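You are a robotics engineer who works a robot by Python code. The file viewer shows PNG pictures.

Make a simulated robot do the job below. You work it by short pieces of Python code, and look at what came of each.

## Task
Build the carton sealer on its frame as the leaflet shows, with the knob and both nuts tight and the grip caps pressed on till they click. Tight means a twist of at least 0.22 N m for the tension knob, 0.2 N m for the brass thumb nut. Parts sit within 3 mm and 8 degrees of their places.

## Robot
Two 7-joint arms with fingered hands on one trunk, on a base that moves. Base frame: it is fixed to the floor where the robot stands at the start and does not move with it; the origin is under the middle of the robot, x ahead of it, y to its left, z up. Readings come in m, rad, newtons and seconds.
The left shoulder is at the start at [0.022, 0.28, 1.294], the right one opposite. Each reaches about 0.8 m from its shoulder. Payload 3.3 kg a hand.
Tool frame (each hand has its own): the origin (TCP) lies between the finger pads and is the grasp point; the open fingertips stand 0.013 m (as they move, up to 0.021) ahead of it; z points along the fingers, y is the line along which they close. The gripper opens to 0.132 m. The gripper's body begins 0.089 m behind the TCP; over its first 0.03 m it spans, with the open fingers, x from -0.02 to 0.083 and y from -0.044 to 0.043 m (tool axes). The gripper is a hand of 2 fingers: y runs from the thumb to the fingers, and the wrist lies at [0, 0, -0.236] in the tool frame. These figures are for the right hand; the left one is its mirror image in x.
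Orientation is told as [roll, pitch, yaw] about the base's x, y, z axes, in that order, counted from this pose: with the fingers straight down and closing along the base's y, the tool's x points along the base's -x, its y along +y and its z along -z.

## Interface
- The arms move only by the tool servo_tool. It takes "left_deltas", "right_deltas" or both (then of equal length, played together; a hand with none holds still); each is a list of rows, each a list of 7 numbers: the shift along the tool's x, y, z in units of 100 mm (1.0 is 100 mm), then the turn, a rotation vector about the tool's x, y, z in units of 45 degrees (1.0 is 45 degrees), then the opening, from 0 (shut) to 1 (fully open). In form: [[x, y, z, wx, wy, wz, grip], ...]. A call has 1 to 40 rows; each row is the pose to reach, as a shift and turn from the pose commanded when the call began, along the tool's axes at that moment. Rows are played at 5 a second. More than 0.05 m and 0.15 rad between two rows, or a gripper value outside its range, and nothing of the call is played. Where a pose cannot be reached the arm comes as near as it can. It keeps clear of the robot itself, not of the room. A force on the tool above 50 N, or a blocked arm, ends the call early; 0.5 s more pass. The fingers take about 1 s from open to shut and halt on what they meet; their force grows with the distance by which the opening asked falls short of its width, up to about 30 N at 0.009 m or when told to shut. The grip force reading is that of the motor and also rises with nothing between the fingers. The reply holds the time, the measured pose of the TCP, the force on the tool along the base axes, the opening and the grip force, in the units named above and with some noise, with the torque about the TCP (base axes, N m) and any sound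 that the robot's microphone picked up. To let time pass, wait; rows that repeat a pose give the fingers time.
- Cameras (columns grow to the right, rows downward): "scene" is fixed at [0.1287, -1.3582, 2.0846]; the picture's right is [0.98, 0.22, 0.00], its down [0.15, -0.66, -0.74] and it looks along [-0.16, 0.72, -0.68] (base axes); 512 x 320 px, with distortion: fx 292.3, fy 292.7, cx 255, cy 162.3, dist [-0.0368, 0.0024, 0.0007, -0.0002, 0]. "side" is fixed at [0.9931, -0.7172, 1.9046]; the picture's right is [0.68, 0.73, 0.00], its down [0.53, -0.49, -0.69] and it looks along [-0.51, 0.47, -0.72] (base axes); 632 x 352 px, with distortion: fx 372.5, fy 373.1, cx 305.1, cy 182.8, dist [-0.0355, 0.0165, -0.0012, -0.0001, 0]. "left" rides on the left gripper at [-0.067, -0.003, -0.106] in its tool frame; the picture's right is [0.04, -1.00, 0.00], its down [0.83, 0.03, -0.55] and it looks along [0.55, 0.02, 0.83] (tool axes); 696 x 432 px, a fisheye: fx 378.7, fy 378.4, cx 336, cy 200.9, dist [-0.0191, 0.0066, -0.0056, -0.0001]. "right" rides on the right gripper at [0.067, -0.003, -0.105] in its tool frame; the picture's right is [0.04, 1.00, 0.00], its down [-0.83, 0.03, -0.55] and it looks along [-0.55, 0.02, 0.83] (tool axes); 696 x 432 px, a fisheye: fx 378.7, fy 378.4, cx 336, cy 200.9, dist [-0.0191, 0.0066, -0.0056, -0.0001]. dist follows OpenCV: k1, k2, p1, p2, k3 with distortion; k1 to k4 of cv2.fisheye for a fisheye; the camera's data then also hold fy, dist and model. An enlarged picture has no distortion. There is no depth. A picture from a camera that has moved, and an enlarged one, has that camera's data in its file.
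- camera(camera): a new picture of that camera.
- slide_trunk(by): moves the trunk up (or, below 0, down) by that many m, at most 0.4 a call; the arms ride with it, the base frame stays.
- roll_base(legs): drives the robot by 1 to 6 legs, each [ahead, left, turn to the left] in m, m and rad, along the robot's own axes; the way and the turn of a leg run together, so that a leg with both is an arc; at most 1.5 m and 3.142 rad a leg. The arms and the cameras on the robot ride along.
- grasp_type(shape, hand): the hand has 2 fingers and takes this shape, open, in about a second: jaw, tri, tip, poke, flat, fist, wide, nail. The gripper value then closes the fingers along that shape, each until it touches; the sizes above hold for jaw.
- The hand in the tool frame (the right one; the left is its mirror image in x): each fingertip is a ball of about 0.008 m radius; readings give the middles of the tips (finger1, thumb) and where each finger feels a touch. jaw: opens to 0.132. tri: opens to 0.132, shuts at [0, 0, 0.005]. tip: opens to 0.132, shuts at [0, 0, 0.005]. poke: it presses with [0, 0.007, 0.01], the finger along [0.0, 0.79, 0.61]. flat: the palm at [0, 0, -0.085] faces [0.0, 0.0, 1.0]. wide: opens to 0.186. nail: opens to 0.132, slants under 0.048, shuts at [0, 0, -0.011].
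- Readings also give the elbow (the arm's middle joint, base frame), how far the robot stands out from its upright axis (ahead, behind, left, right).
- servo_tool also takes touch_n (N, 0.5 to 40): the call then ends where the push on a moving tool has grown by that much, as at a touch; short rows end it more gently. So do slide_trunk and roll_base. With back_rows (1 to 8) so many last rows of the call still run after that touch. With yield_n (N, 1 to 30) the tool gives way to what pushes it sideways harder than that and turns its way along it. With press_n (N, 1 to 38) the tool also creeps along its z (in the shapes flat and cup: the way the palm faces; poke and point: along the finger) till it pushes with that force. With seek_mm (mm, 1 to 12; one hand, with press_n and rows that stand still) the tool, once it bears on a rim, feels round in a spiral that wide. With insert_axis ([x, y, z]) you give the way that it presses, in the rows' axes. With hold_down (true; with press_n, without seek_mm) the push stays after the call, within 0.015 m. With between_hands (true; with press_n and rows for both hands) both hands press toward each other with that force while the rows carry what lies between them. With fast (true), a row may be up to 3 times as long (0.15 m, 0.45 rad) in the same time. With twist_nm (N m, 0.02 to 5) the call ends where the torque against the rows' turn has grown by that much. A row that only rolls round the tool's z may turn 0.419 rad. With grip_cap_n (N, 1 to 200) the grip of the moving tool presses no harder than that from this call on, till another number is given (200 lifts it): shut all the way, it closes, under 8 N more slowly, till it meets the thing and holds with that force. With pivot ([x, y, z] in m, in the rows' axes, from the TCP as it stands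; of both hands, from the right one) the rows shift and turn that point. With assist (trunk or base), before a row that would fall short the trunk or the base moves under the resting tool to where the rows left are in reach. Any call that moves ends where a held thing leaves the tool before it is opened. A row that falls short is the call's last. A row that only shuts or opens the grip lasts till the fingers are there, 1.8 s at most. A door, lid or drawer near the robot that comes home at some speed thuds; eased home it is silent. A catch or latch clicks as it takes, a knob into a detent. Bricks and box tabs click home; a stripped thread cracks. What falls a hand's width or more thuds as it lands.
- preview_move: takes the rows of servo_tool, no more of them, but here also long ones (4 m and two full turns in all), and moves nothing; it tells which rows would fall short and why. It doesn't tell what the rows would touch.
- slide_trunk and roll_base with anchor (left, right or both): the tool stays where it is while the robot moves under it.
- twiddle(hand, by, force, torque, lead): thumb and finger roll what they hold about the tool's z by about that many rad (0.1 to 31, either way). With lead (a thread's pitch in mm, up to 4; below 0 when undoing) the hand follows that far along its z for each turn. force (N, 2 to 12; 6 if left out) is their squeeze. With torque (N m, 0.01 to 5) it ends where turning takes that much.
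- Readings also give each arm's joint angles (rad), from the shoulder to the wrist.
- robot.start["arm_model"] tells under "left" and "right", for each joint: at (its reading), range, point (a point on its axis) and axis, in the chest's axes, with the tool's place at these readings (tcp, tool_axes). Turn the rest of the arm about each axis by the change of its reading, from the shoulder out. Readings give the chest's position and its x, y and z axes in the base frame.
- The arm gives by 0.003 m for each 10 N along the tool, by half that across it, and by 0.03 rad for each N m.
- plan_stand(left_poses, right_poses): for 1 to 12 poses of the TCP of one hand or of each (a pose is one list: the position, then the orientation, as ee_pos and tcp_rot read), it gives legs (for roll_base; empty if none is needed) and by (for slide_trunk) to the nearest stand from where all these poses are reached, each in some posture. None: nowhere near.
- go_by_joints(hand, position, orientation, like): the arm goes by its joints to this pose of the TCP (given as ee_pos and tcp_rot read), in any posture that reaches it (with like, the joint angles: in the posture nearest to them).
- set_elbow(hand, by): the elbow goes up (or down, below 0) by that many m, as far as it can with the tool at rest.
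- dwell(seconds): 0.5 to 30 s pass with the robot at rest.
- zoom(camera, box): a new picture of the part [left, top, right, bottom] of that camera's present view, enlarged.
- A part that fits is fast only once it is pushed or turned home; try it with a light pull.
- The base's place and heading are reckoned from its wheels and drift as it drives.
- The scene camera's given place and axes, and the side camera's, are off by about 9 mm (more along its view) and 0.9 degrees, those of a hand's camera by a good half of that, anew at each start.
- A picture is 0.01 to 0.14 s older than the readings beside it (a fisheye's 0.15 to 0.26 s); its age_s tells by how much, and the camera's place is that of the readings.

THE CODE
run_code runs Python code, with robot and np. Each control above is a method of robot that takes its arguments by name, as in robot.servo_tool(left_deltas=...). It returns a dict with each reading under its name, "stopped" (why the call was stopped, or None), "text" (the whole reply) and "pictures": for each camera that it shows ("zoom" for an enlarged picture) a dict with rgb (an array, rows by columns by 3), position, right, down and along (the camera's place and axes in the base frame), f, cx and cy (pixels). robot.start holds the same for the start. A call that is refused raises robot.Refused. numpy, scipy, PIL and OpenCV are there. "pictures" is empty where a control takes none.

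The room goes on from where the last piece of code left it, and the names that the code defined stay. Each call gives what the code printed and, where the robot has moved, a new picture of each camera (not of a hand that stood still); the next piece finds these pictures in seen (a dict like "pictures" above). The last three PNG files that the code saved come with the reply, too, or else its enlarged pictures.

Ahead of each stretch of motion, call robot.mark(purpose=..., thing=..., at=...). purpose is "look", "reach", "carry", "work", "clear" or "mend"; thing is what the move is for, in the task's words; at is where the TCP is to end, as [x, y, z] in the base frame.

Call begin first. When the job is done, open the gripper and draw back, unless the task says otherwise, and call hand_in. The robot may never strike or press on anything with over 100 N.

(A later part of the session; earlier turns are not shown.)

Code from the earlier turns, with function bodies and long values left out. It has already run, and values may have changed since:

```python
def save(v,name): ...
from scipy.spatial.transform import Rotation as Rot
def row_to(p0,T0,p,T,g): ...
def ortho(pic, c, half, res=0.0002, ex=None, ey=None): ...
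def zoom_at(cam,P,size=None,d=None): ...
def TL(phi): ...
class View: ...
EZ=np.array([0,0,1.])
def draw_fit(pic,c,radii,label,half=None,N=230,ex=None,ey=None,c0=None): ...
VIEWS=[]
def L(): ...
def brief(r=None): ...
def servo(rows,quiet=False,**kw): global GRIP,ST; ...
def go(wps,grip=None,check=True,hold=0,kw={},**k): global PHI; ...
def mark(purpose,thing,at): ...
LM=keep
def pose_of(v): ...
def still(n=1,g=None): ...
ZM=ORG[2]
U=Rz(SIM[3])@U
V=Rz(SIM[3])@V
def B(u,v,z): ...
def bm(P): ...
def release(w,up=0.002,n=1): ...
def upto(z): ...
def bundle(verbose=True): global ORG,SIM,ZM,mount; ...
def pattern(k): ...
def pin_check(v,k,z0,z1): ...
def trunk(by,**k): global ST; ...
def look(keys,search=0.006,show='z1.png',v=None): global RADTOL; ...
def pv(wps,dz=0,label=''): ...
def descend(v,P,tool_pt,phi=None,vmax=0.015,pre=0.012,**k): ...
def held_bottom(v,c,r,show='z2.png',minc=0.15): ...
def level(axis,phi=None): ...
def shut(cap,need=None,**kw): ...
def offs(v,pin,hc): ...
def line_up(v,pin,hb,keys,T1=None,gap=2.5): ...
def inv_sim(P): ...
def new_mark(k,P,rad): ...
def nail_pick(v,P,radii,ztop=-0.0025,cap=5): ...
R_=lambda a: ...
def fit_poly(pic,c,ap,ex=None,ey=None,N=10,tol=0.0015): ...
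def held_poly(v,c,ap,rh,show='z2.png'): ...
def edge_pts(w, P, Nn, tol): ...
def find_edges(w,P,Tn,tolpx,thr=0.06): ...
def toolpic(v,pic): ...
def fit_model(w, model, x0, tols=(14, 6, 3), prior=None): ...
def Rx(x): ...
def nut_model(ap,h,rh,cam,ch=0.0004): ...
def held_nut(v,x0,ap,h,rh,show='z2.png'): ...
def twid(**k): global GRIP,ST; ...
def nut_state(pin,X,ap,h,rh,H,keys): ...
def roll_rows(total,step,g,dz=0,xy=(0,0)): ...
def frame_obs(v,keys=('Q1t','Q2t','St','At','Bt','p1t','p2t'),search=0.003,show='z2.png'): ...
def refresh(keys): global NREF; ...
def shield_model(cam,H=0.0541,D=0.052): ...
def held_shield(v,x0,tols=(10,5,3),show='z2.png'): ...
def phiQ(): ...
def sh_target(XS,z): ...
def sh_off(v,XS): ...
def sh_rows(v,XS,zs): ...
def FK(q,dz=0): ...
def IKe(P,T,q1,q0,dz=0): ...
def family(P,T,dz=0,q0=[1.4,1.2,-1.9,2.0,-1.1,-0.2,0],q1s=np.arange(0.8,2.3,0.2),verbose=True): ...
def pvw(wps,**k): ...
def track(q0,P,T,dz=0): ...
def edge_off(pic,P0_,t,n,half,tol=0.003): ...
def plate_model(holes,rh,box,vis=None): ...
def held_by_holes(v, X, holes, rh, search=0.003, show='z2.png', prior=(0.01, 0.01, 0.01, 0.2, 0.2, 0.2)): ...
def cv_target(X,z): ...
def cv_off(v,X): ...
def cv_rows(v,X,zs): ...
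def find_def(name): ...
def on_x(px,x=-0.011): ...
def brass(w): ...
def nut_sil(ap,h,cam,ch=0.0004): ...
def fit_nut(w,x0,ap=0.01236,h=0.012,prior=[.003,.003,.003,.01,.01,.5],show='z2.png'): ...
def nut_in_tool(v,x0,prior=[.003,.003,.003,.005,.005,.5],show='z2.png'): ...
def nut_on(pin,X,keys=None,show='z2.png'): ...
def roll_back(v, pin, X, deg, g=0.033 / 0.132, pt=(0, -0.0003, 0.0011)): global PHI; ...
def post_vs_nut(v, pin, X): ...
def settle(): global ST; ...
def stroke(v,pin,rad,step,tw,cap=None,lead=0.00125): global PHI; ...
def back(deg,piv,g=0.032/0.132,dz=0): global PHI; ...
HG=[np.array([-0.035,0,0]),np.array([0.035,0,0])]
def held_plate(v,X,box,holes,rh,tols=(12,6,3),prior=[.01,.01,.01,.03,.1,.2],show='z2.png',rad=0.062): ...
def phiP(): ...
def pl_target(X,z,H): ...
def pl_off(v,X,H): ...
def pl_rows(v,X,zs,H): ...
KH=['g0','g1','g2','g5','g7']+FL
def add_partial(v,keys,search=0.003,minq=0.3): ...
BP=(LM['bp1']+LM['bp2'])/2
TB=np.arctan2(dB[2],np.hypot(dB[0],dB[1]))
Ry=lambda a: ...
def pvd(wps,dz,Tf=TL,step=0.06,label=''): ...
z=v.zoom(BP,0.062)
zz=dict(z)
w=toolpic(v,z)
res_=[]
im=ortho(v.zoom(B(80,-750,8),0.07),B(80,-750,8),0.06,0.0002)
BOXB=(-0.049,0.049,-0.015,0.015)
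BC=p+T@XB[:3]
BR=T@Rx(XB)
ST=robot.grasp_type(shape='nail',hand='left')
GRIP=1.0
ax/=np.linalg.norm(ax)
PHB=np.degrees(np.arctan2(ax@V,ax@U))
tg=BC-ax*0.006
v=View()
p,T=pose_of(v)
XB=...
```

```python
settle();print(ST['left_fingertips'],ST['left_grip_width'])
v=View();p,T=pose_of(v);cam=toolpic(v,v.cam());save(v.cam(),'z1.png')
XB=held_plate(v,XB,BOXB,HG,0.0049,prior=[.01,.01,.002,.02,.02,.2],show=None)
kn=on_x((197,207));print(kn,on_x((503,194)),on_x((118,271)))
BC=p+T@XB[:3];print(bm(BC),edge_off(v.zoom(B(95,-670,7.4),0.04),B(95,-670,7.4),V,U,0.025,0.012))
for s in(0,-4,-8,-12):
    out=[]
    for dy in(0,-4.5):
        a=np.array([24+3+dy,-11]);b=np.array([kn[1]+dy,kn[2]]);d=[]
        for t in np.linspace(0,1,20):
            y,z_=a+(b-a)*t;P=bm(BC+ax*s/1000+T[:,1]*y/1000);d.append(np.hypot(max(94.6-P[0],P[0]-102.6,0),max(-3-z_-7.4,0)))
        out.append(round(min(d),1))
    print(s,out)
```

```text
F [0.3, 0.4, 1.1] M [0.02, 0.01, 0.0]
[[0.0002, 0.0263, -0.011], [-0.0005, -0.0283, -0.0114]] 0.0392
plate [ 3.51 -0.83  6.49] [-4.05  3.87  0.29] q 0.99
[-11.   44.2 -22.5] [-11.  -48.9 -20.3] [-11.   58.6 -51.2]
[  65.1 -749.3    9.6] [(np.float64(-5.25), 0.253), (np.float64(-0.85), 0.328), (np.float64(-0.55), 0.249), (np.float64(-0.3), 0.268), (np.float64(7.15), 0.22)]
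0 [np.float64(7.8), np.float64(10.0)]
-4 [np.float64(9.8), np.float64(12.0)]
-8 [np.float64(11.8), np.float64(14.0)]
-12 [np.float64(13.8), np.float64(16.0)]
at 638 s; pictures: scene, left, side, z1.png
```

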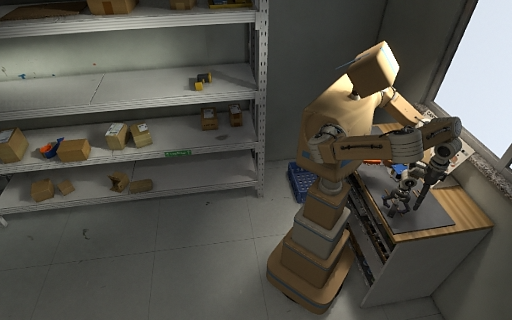

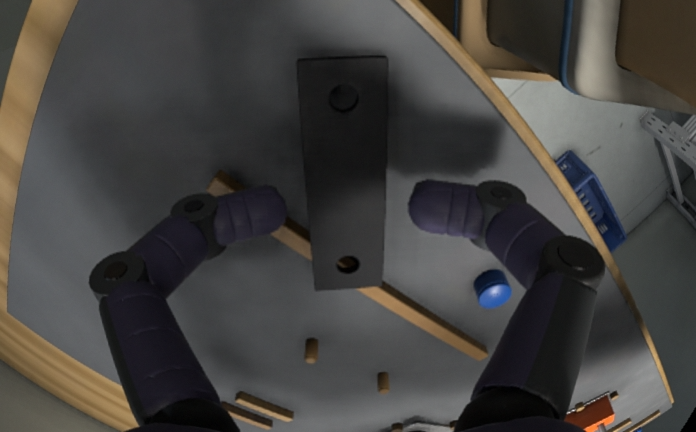

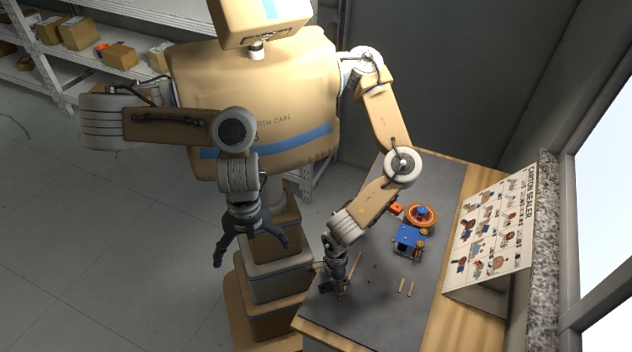

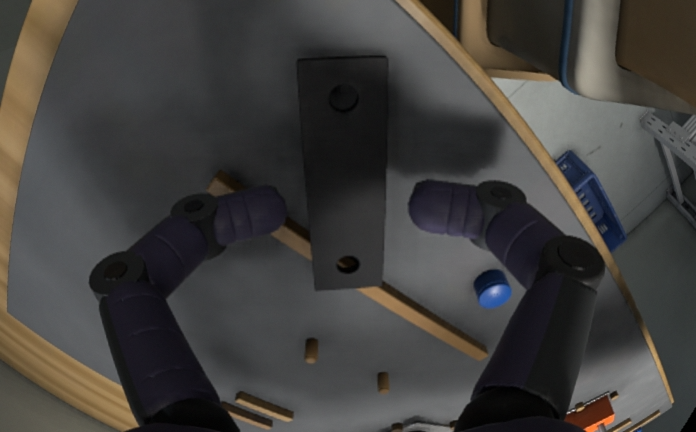

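```python
dz0=bm(p)[2]-1.5
servo([[-0.012,0,dz0/100*f_,0,0,0,GRIP] for f_ in(0.3,0.7,0.92,1,1)],touch_n=3)
w=View();XB=held_plate(w,XB+[0.0012,0,-dz0/1000,0,0,0],BOXB,HG,0.0049,prior=[.01,.01,.003,.02,.02,.2],show=None)
assert abs(XB[1]+0.001)<0.0025
servo(still(4),press_n=3)
if 'left_touch' not in ST['text']: servo(still(2),press_n=3)
w=View();XB=held_plate(w,XB+[0,0,-0.004,0,0,0],BOXB,HG,0.0049,prior=[.01,.01,.003,.02,.02,.2]);print(ST['left_fingertips'])
```

```text
t 639.1 stop: None | bench [  62.3 -752.7    2.7] rot [0.002, 0.003, -2.013] F [-0.2, -0.2, -0.6] M [0.0, 0.01, -0.01] w 0.0392 gf 0.0
   > left joints allow a turn about the tool's z of: [6.109, -2.967]
plate [ 4.69 -0.99 -6.74] [-4.04  3.96  0.23] q 0.98
t 640.4 stop: None | bench [  61.9 -753.8   -2.8] rot [0.003, 0.002, -2.01] F [0.5, 0.0, -0.3] M [-0.01, 0.01, 0.01] w 0.0392 gf 0.1
   > left_mean force: [0.03, 0.1, -0.34]
   > right_mean force: [0.14, -0.01, 0.08]
   > left joints allow a turn about the tool's z of: [6.109, -2.967]
t 641.1 stop: None | bench [  62.7 -753.    -2.3] rot [0.007, 0.004, -2.008] F [-0.2, 0.7, 4.5] M [-0.02, -0.1, -0.01] w 0.0394 gf 0.1
   > left_mean force: [-0.13, -0.18, 1.96]
   > left_touch: [[0.004, 0.0449, -0.0111], [0.0005, -0.0283, -0.0025]]
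   > right_mean force: [0.12, 0.35, 0.2]
   > left joints allow a turn about the tool's z of: [6.109, -2.967]
plate [  4.65  -1.14 -11.96] [-4.06  4.02  0.29] q 0.99
[[0.0002, 0.0263, -0.011], [-0.0005, -0.0283, -0.0114]]
at 641 s; pictures: scene, left, side, z2.png
```

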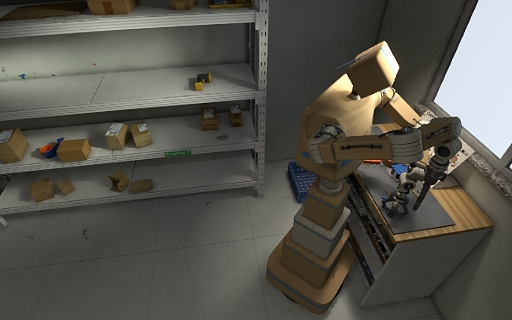

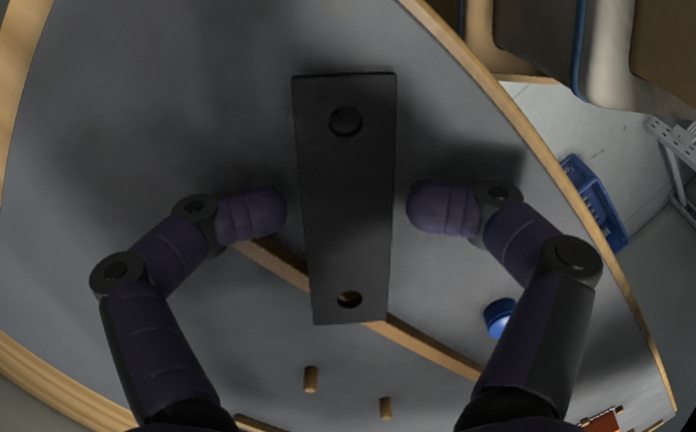

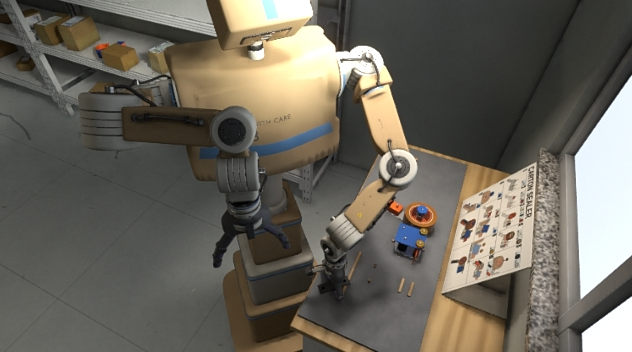

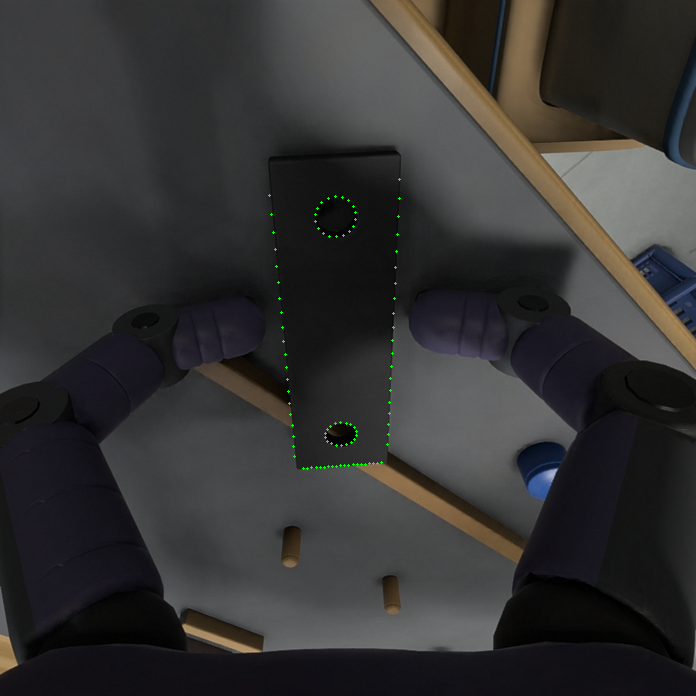

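```python
mark('carry','black plate',(LM['p1t']+LM['p2t'])/2-EZ*0.02)
shut(6,press_n=3);print(ST['left_fingertips'])
w=View();XB=held_plate(w,XB,BOXB,HG,0.0049,tols=(16,8,4,3),prior=[.01,.01,.003,.1,.1,.2],show='z1.png')
p0,T0=L();servo([row_to(p0,T0,p0+EZ*d,T0,0.0) for d in(0.003,0.009,0.014,0.016,0.016,0.016)]);print(ST['left_fingertips'])
w=View();XB=held_plate(w,XB,BOXB,HG,0.0049,tols=(20,10,5,3),prior=[.01,.01,.01,.2,.2,.2])
```

```text
t 642.2 stop: None | bench [  62.8 -753.1   -2.1] rot [0.007, 0.004, -2.01] F [0.0, -0.7, 1.2] M [-0.06, -0.08, -0.04] w 0.0282 gf 6.0
   > left_mean force: [-0.22, -0.58, 3.32]
   > left_touch: [[0.0001, 0.014, -0.0113], [-0.0001, -0.0166, -0.0109]]
   > right_mean force: [0.05, 0.14, 0.03]
   > left joints allow a turn about the tool's z of: [6.109, -2.967]
[[0.0, 0.0208, -0.0124], [0.0003, -0.0224, -0.0121]]
plate [  4.87  -0.49 -11.7 ] [-3.68  3.95  0.44] q 0.93
t 643.6 stop: None | bench [  62.3 -753.    13.1] rot [0.004, 0.004, -2.007] F [0.3, 0.1, -1.5] M [-0.02, 0.0, -0.01] w 0.0258 gf 3.5
   > left_mean force: [-0.08, -0.34, -0.11]
   > left_touch: [[0.0, 0.0134, -0.0104], [-0.0007, -0.0155, -0.0098]]
   > right_mean force: [0.04, -0.22, -0.09]
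   > left joints allow a turn about the tool's z of: [6.109, -0.698]
[[-0.0004, 0.02, -0.0111], [-0.0004, -0.0234, -0.0111]]
plate [  5.07  -0.95 -10.56] [-4.54  1.84  0.32] q 0.96
at 644 s; pictures: scene, left, side, z1.png, z2.png
```

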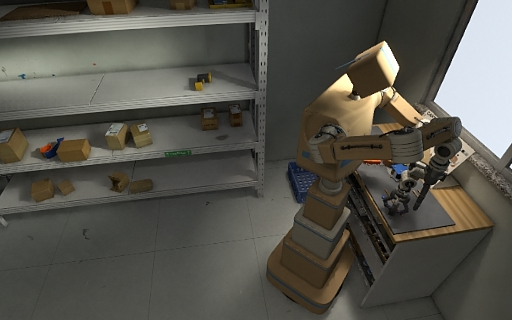

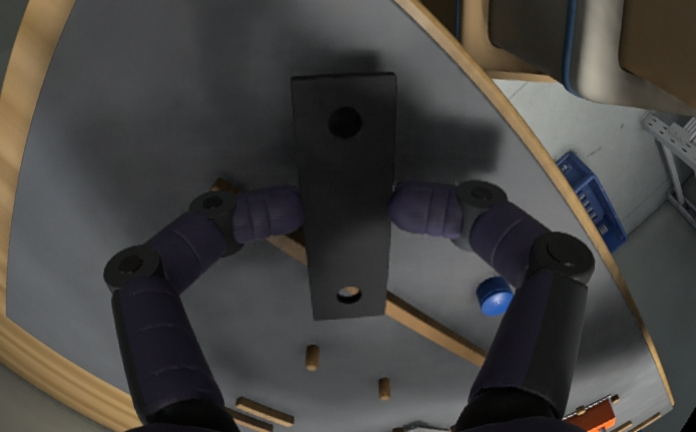

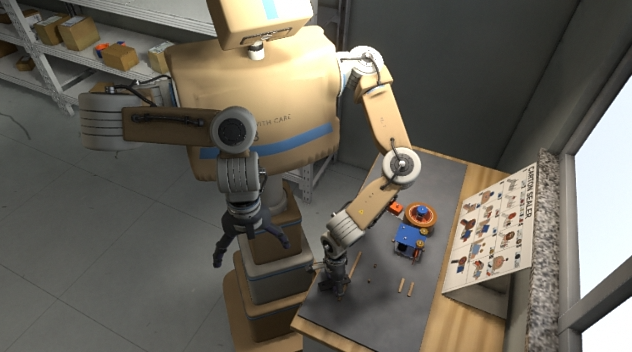

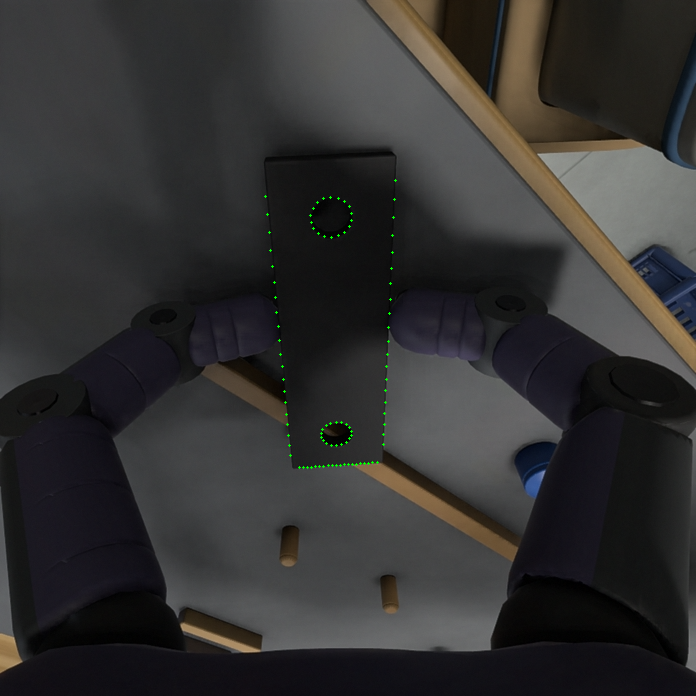

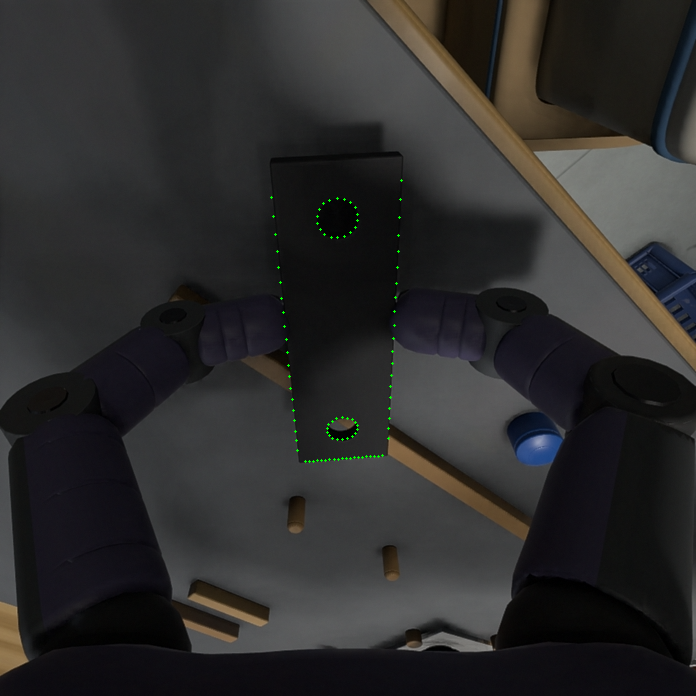

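```python
for i in range(2):
    ST=robot.dwell(seconds=1.0);print(ST['left_grip_force'],ST['left_grip_width'],ST['left_fingertips'],ST.get('left_touch'))
    w=View();XB=held_plate(w,XB,BOXB,HG,0.0049,tols=(20,10,5,3),prior=[.01,.01,.01,.2,.2,.2])
```

```text
3.6 0.0258 [[-0.0004, 0.02, -0.0111], [-0.0004, -0.0234, -0.0111]] [[0.0002, 0.0138, -0.0104], [-0.0001, -0.016, -0.0105]]
plate [  5.08  -0.95 -10.53] [-4.35  1.89  0.31] q 0.92
3.0 0.0258 [[-0.0004, 0.02, -0.0111], [-0.0004, -0.0234, -0.0111]] [[0.0001, 0.0127, -0.0103], [-0.0003, -0.0162, -0.0098]]
plate [  5.05  -0.95 -10.61] [-4.52  1.8   0.32] q 0.93
at 646 s; pictures: scene, side, z2.png
```

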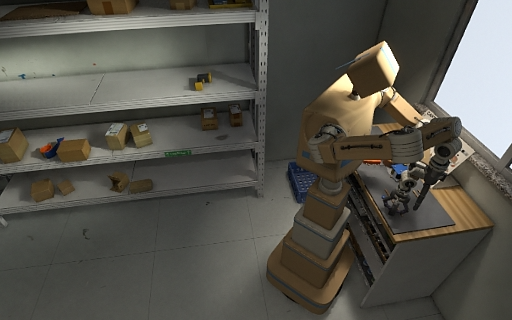

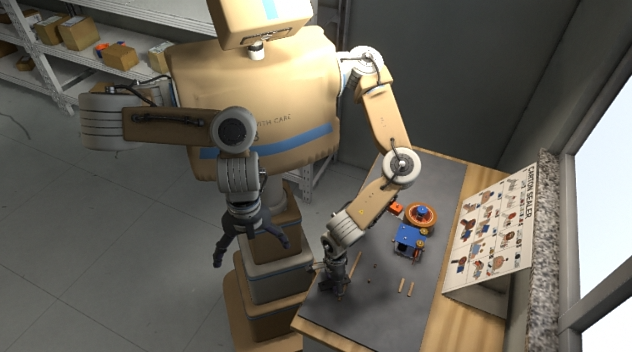

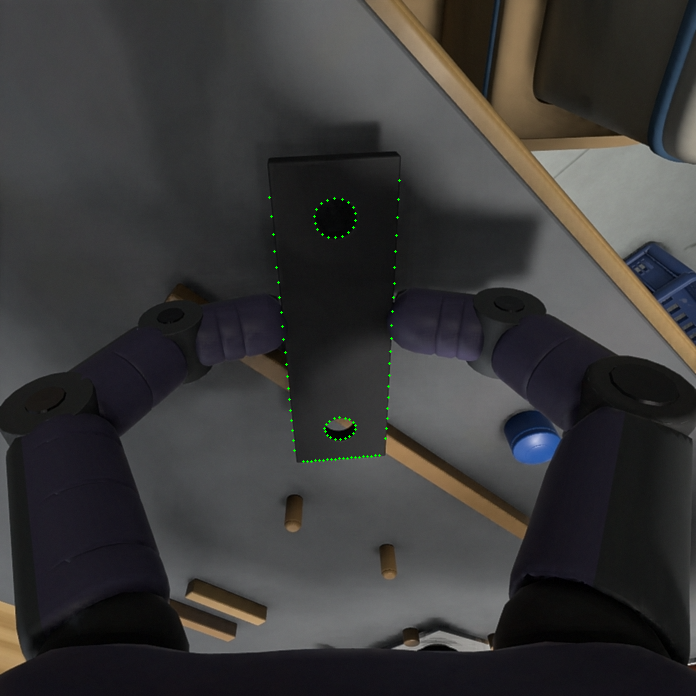

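```python
HB_=0.004
tg,T1=pl_target(XB,43.3+8,HB_);print(bm(tg))
go([(B(72,-700,24),38),(B(100,-520,36),5),(B(114,-420,52),phiP()+3),(tg+EZ*0.005,phiP()),(tg,phiP())],Tfun=lambda f:TL(f)@Rx(XB).T,vmax=0.018,smooth=0.02,hold=2)
v=look(KH+['p1t','p2t'],search=0.004)
XB=held_plate(v,XB,BOXB,HG,0.0049,tols=(20,10,5,3),prior=[.01,.01,.01,.2,.2,.2]);pl_off(v,XB,HB_)
```

```text
[ 113.5 -366.2   44.8]
t 651.9 stop: None | bench [ 115.5 -367.    43.6] rot [-0.073, -0.034, -3.032] F [0.0, -0.1, -0.2] M [0.04, -0.01, 0.0] w 0.0266 gf 2.7
   > left_mean force: [-0.05, -0.1, -0.13]
   > left_touch: [[-0.0008, 0.0153, -0.0097], [0.0002, -0.0155, -0.0112]]
   > right_mean force: [-0.32, -0.25, 0.33]
   > left joints allow a turn about the tool's z of: [4.014, -1.92]
rms 0.51 mount [-2.4 -0.  -7.3 -1.6 -5.6 -5.9] view d [-0.8  0.5  0.4  0.2  0.3 -0.7] last obs {'g0': 0.8, 'g2': 0.7}
plate [ 5.69 -0.54 -9.75] [-2.75 -1.4   0.22] q 0.83
off [ 4.56 -1.09  7.81] [ 4.5  -0.91  3.7 ] tilt deg [-3.08  2.15]
at 652 s; pictures: scene, left, side, z1.png, z2.png
```

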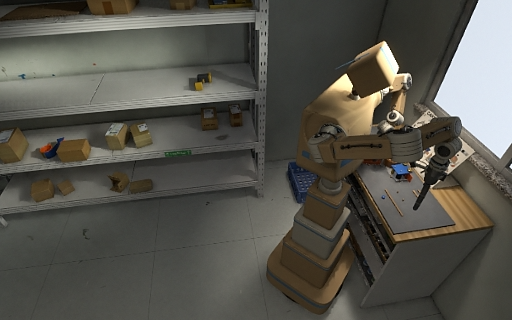

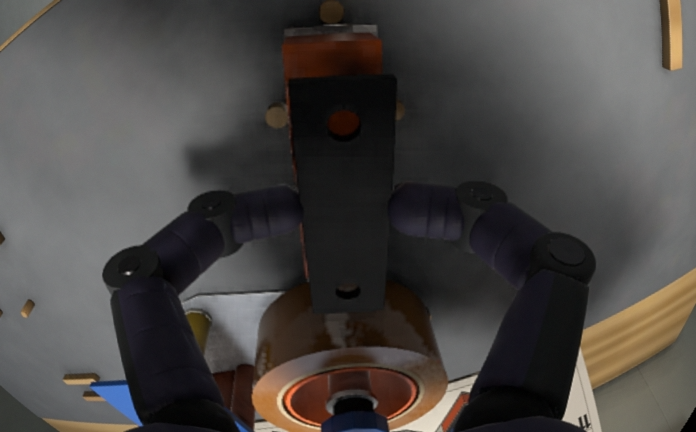

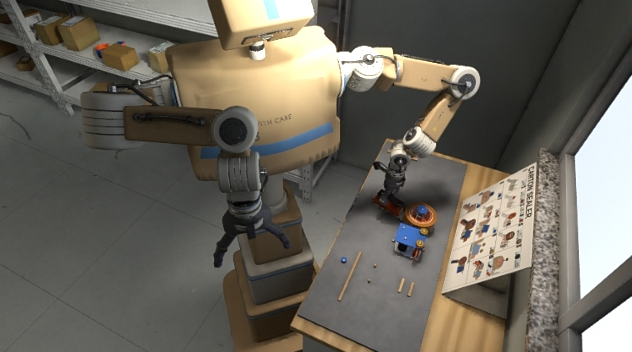

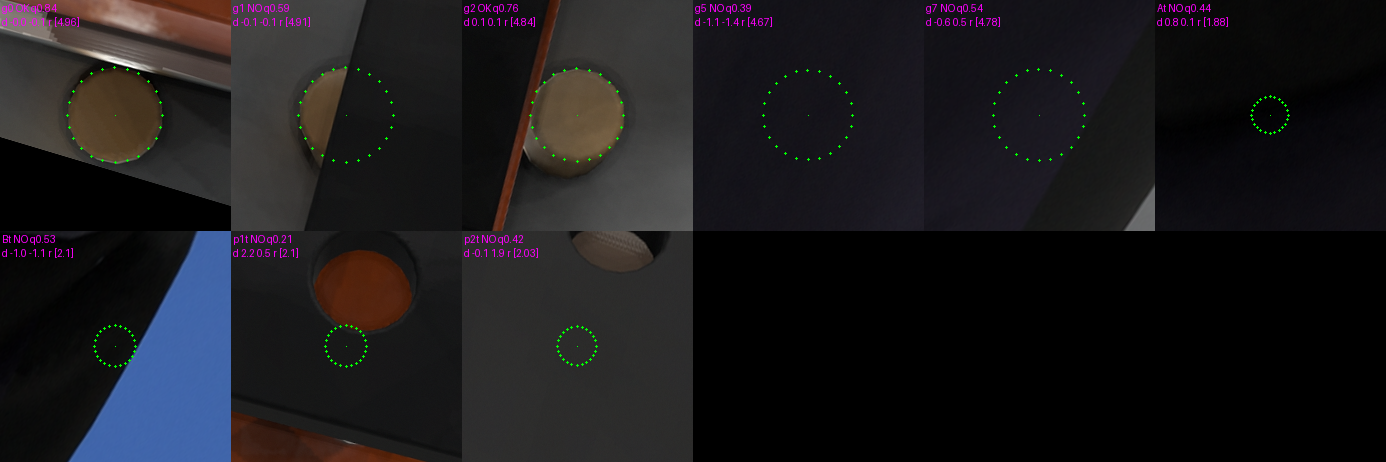

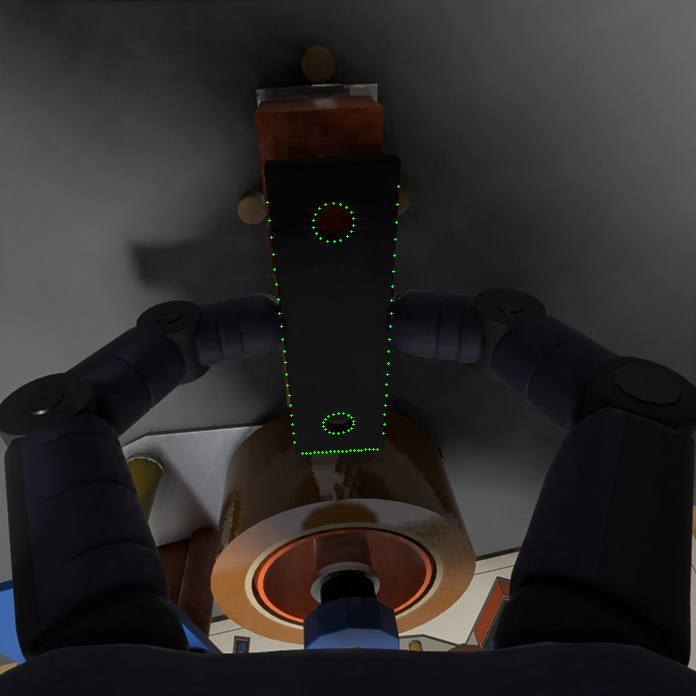

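```python
servo(pl_rows(v,XB,[49.5,48.5,47.5,47.3,47.3],HB_)[0:0]+[[a*f_ for a in pl_rows(v,XB,[47.8],HB_)[0][:6]]+[0.0] for f_ in(0.3,0.7,1,1,1)])
v=look(KH+['p1t','p2t'],search=0.004)
XB=held_plate(v,XB,BOXB,HG,0.0049,tols=(20,10,5,3),prior=[.01,.01,.01,.2,.2,.2]);o_=pl_off(v,XB,HB_)
```

```text
t 653.1 stop: None | bench [ 110.9 -365.6   40.7] rot [-0.055, 0.027, -3.034] F [0.3, -0.4, -0.4] M [-0.02, -0.03, 0.02] w 0.0266 gf 3.2
   > left_mean force: [0.16, -0.2, -0.14]
   > left_touch: [[0.0003, 0.0154, -0.0095], [0.0001, -0.0161, -0.0099]]
   > right_mean force: [0.15, -0.12, 0.05]
   > left joints allow a turn about the tool's z of: [4.014, -1.92]
no landmarks
plate [  1.7   -0.63 -11.  ] [-2.14  0.87  0.06] q 0.62
off [-4.96  0.86  4.73] [-4.99  0.87  7.85] tilt deg [2.59 0.41]
at 653 s; pictures: scene, left, side, z1.png, z2.png
```

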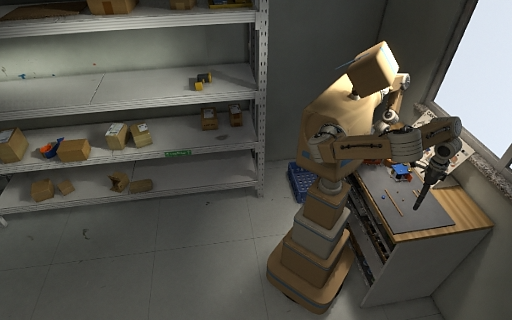

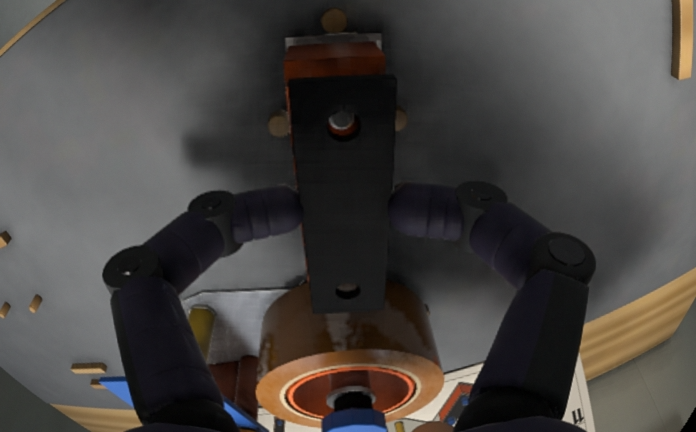

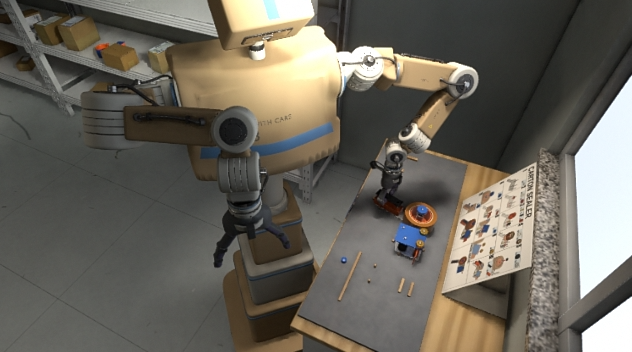

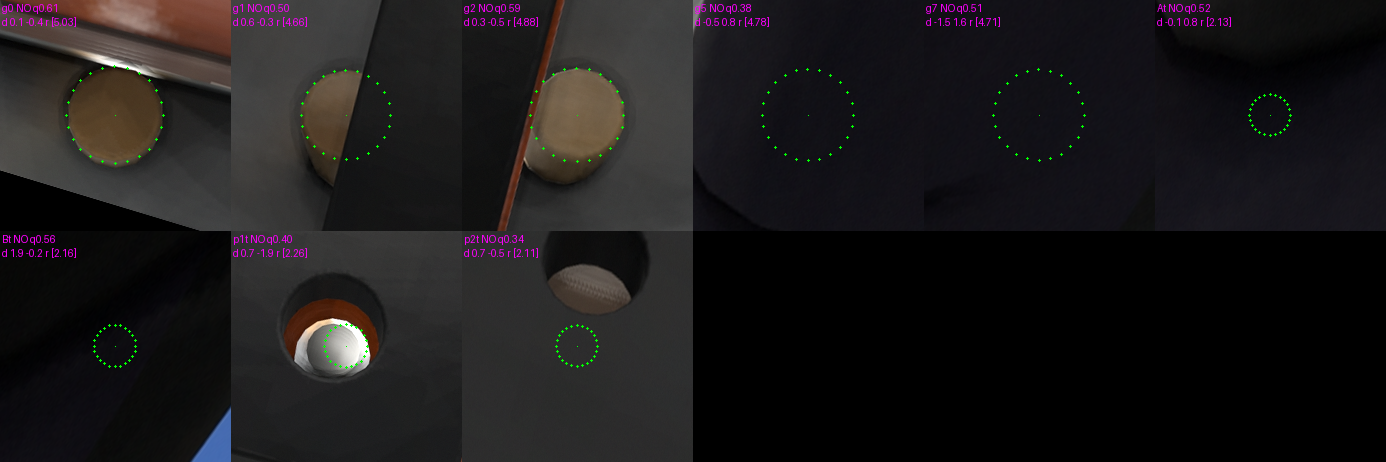

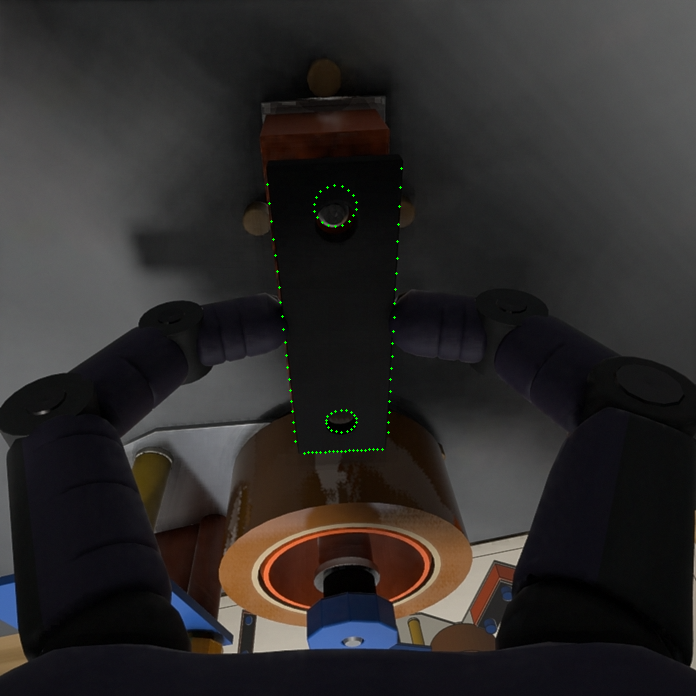

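```python
VIEWS.append(v);add_partial(v,['g0','g2'],search=0.0015,minq=0.5)
XB=held_plate(v,[0.00569,-0.00054,-0.00975]+list(np.radians([-2.75,-1.4,0.22])),BOXB,HG,0.0049,tols=(5,4,3),prior=[.003,.003,.003,.05,.05,.05]);o_=pl_off(v,XB,HB_)
im=draw_fit(v.zoom(LM['p1t'],0.01),LM['p1t'],[0.00205,0.004],'p1',half=0.009,N=400);save(np.clip((im/255.)**0.6*330,0,255).astype(np.uint8),'z3.png')
```

```text
rms 0.51 mount [-2.4 -0.  -7.3 -1.6 -5.6 -5.9] view d [-0.1  0.3 -0.5  0.2  0.2 -0.1] last obs {'g0': 0.2, 'g2': 0.2}
plate [ 5.7  -0.49 -9.89] [-2.34 -1.71  0.24] q 0.83
off [-1.29  0.22  4.77] [-1.3   0.1   4.72] tilt deg [0.04 0.87]
at 653 s; pictures: z1.png, z2.png, z3.png
```

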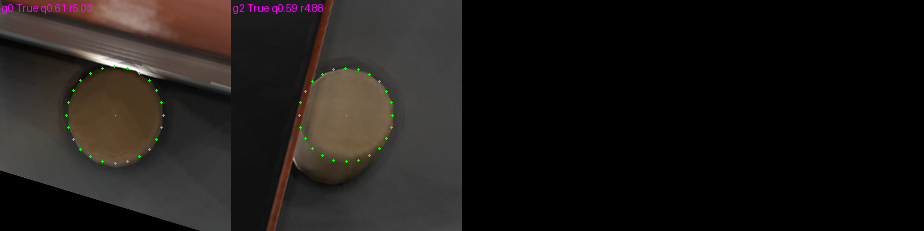

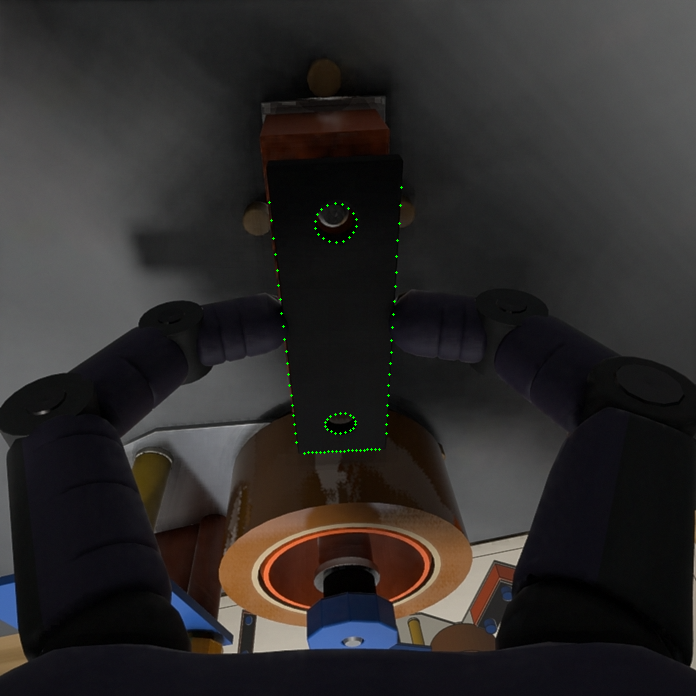

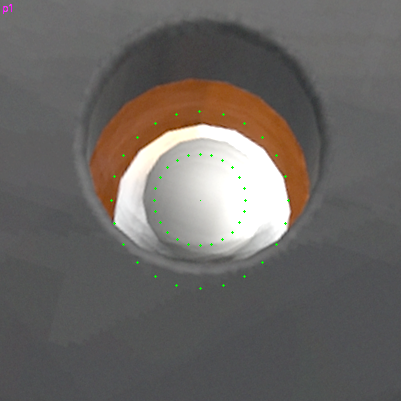

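```python
servo(pl_rows(v,XB,[47,45.5,44,42.5,40.5,38,35.5,33,31.5,30.5,30.5],HB_),touch_n=2.5)
v=look(KH+['p1t','p2t'],search=0.004,show=None)
XB2=held_plate(v,XB,BOXB,HG,0.0049,tols=(8,4,3),prior=[.003,.003,.003,.05,.05,.05]);o_=pl_off(v,XB2,HB_)
```

```text
t 655.9 stop: stopped in row 11 (left hand): the force on the tool changed by as much as was asked; the commanded pose now lies on the row's line, as far along as the tool got | bench [ 111.6 -367.8   25.5] rot [-0.038, 0.027, -3.032] F [0.5, -0.4, 2.8] M [-0.06, 0.01, 0.01] w 0.0258 gf 3.4
   > left_touch: [[-0.0024, 0.014, -0.0071], [-0.0001, -0.0161, -0.0088]]
   > left joints allow a turn about the tool's z of: [3.84, -2.094]
   > stopped in row 11 (left hand): the force on the tool changed by as much as was asked; the commanded pose now lies on the row's line, as far along as the tool got
rms 0.51 mount [-2.4 -0.  -7.3 -1.6 -5.6 -6. ] view d [-0.3  0.2  0.   0.   0.4  0.3] last obs {'g1': 0.4, 'p1t': 0.3}
plate [ 5.43 -1.59 -9.65] [-7.55 -2.26  0.1 ] q 0.65
off [ -0.56  -0.3  -10.62] [ -0.61  -0.48 -11.45] tilt deg [-2.01 -5.13]
at 656 s; pictures: scene, left, side, z2.png
```

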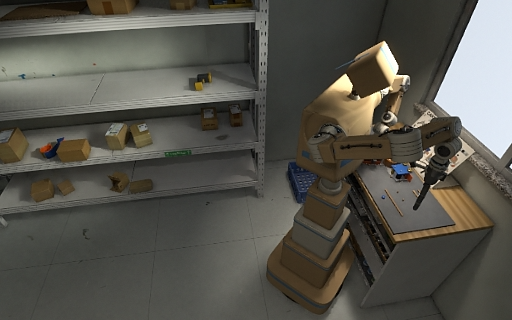

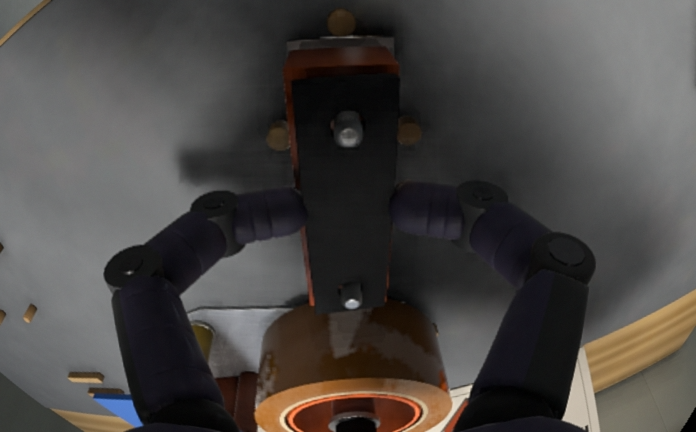

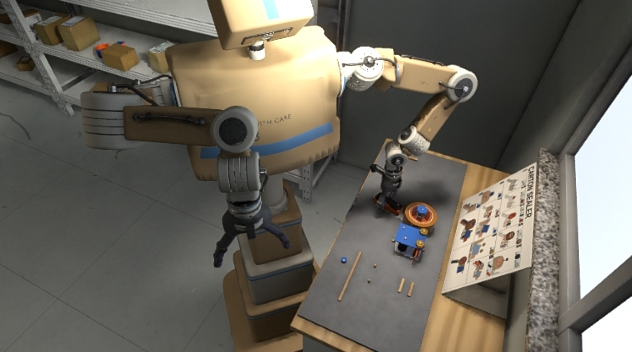

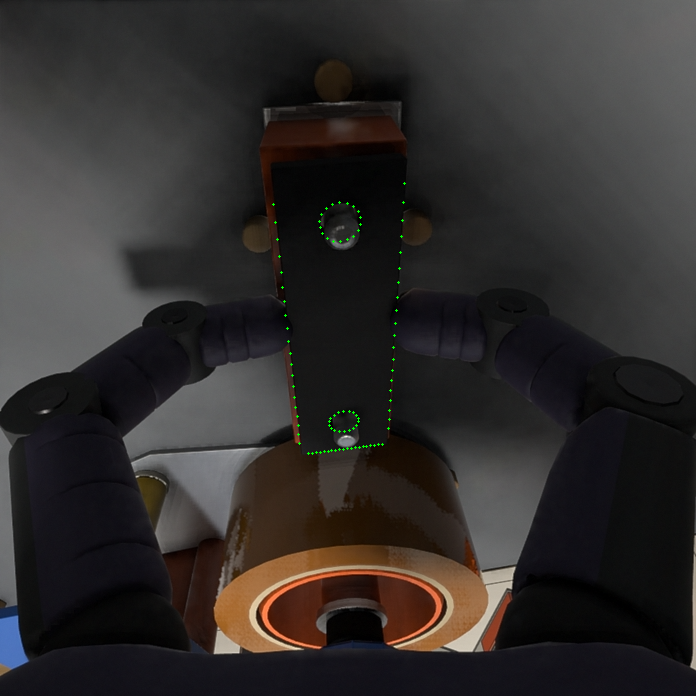

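```python
mark('clear','black plate',upto(58))
p0,T0=L();g=0.040/0.132
servo([[0,0,0,0,0,0,g]]*2+[row_to(p0,T0,p0+EZ*d,T0,g) for d in(0.004,0.016,0.028,0.032,0.032)])
v=look(KH+['p1t','p2t'],search=0.004)
p,T=pose_of(v);PM=(LM['p1t']+LM['p2t'])/2;PT_=PM.copy();PT_[2]=ZM+0.0326
X0=list(T.T@(PT_-p))+list(Rot.from_matrix(T.T@TL(phiP())).as_rotvec())
XB2=held_plate(v,X0,BOXB,[],0.0049,tols=(10,5,3),prior=[.003,.003,.003,.05,.05,.05]);pl_off(v,XB2,HB_)
save(zoom_at('side',PT_,60),'z3.png')
```

```text
t 658.3 stop: None | bench [ 110.5 -367.7   57.8] rot [-0.038, 0.029, -3.032] F [-0.7, 0.3, 0.3] M [0.02, -0.01, 0.03] w 0.0402 gf 0.1
   > left joints allow a turn about the tool's z of: [3.84, -1.92]
rms 0.51 mount [-2.4 -0.  -7.3 -1.5 -5.6 -5.9] view d [-0.3 -0.6 -0.8 -0.3 -0.4 -0.3] last obs {'g0': 0.9, 'g1': 0.7, 'Q1t': 0.5, 'St': 0.4, 'p1t': 0.3}
plate [ 5.2  -1.23 23.44] [-1.42 -2.06  0.07] q 0.86
off [  0.35   0.14 -13.88] [  0.36   0.18 -14.37] tilt deg [-0.24  0.76]
at 658 s; pictures: scene, left, side, z1.png, z2.png, z3.png
```

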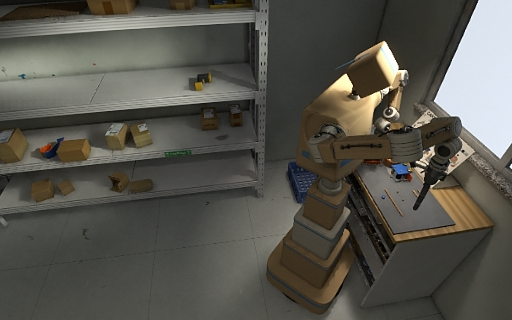

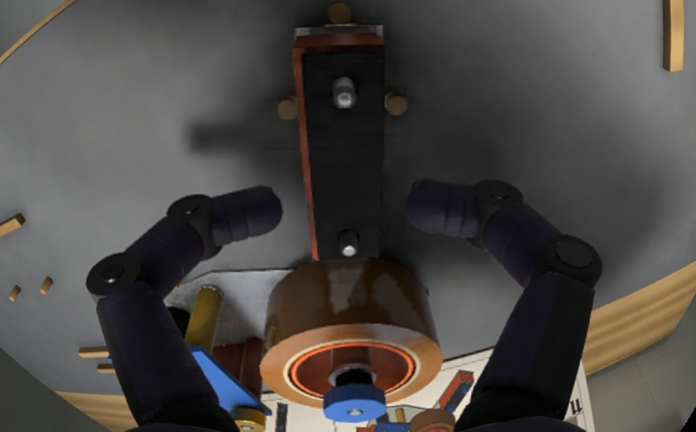

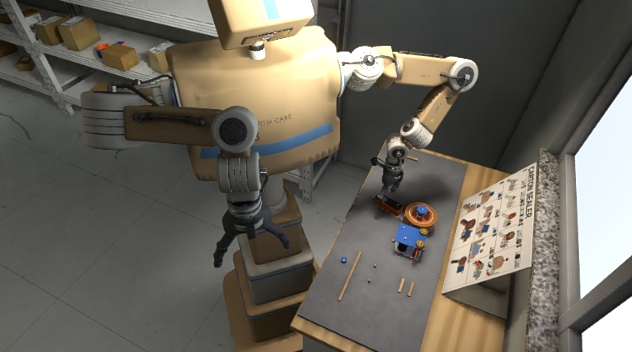

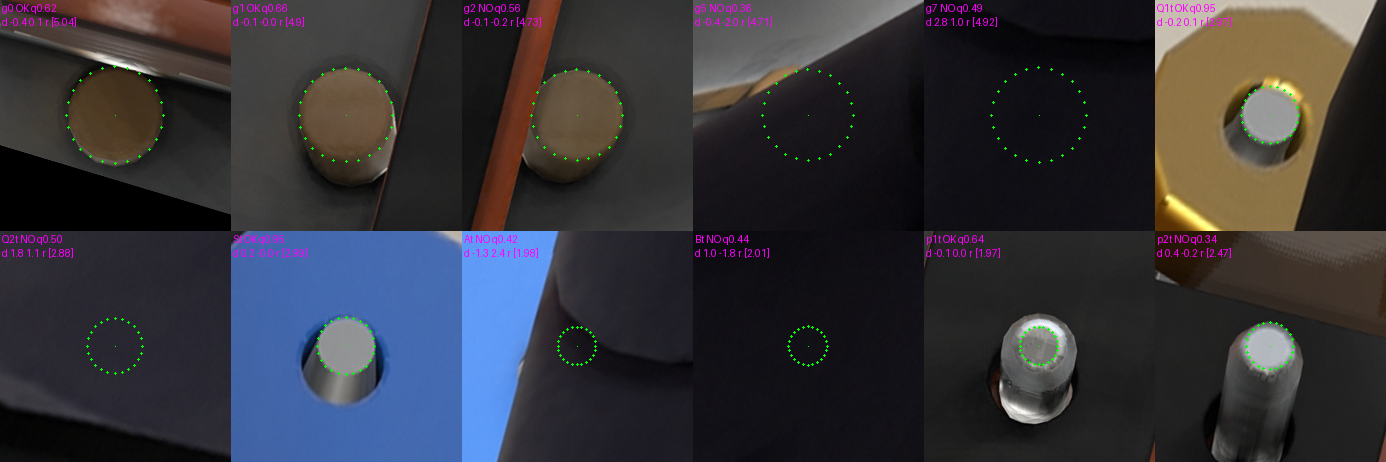

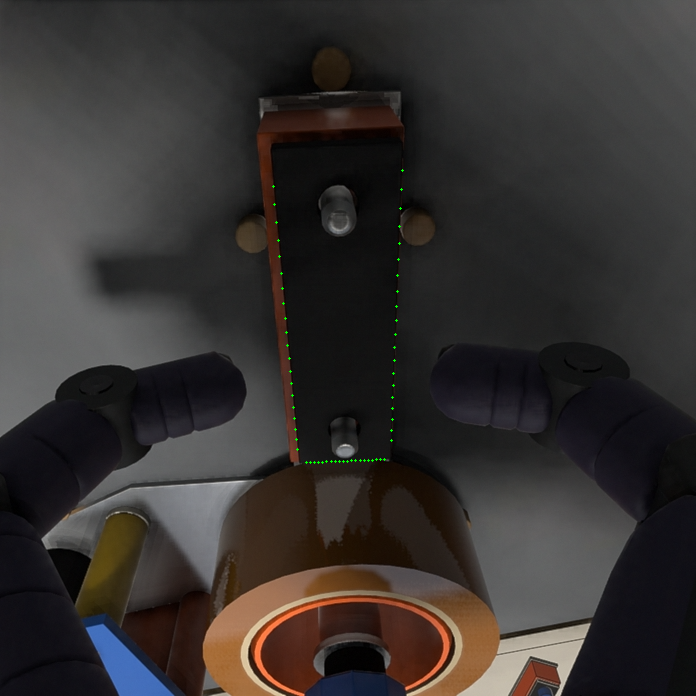

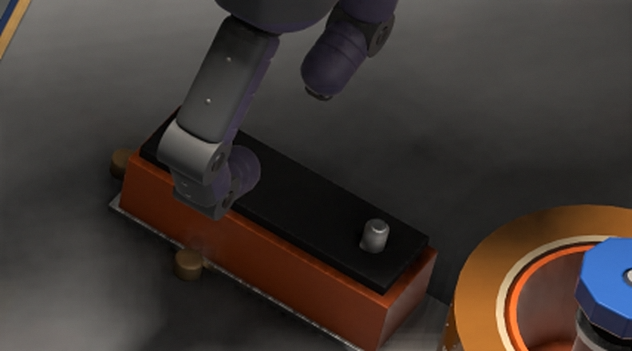

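```python
CRp=LM['capR'].copy();CRp[2]=ZM
mark('reach','grip cap',CRp-EZ*0.002)
go([(B(105,-430,56),-14.5),(B(66,-620,42),-14.5),(CRp+EZ*0.02,-14.5)],grip=0.028/0.132,hold=3)
v=View();p,T=pose_of(v)
z=v.zoom(CRp+EZ*0.006,0.016);save(z,'z1.png');save(zoom_at('side',B(77,-36,5),40),'z2.png');print(ST['left_fingertips'])
```

```text
t 661.0 stop: None | bench [  61.9 -651.7   21.1] rot [-0.004, 0.001, -3.034] F [0.0, -0.5, -0.6] M [-0.01, 0.0, -0.01] w 0.0286 gf 0.0
   > left_mean force: [0.02, -0.18, -0.03]
   > right_mean force: [0.16, -0.13, 0.04]
   > left joints allow a turn about the tool's z of: [5.061, -1.222]
[[0.0003, 0.022, -0.0113], [-0.0005, -0.0227, -0.0119]]
at 661 s; pictures: scene, left, side, z1.png, z2.png
```

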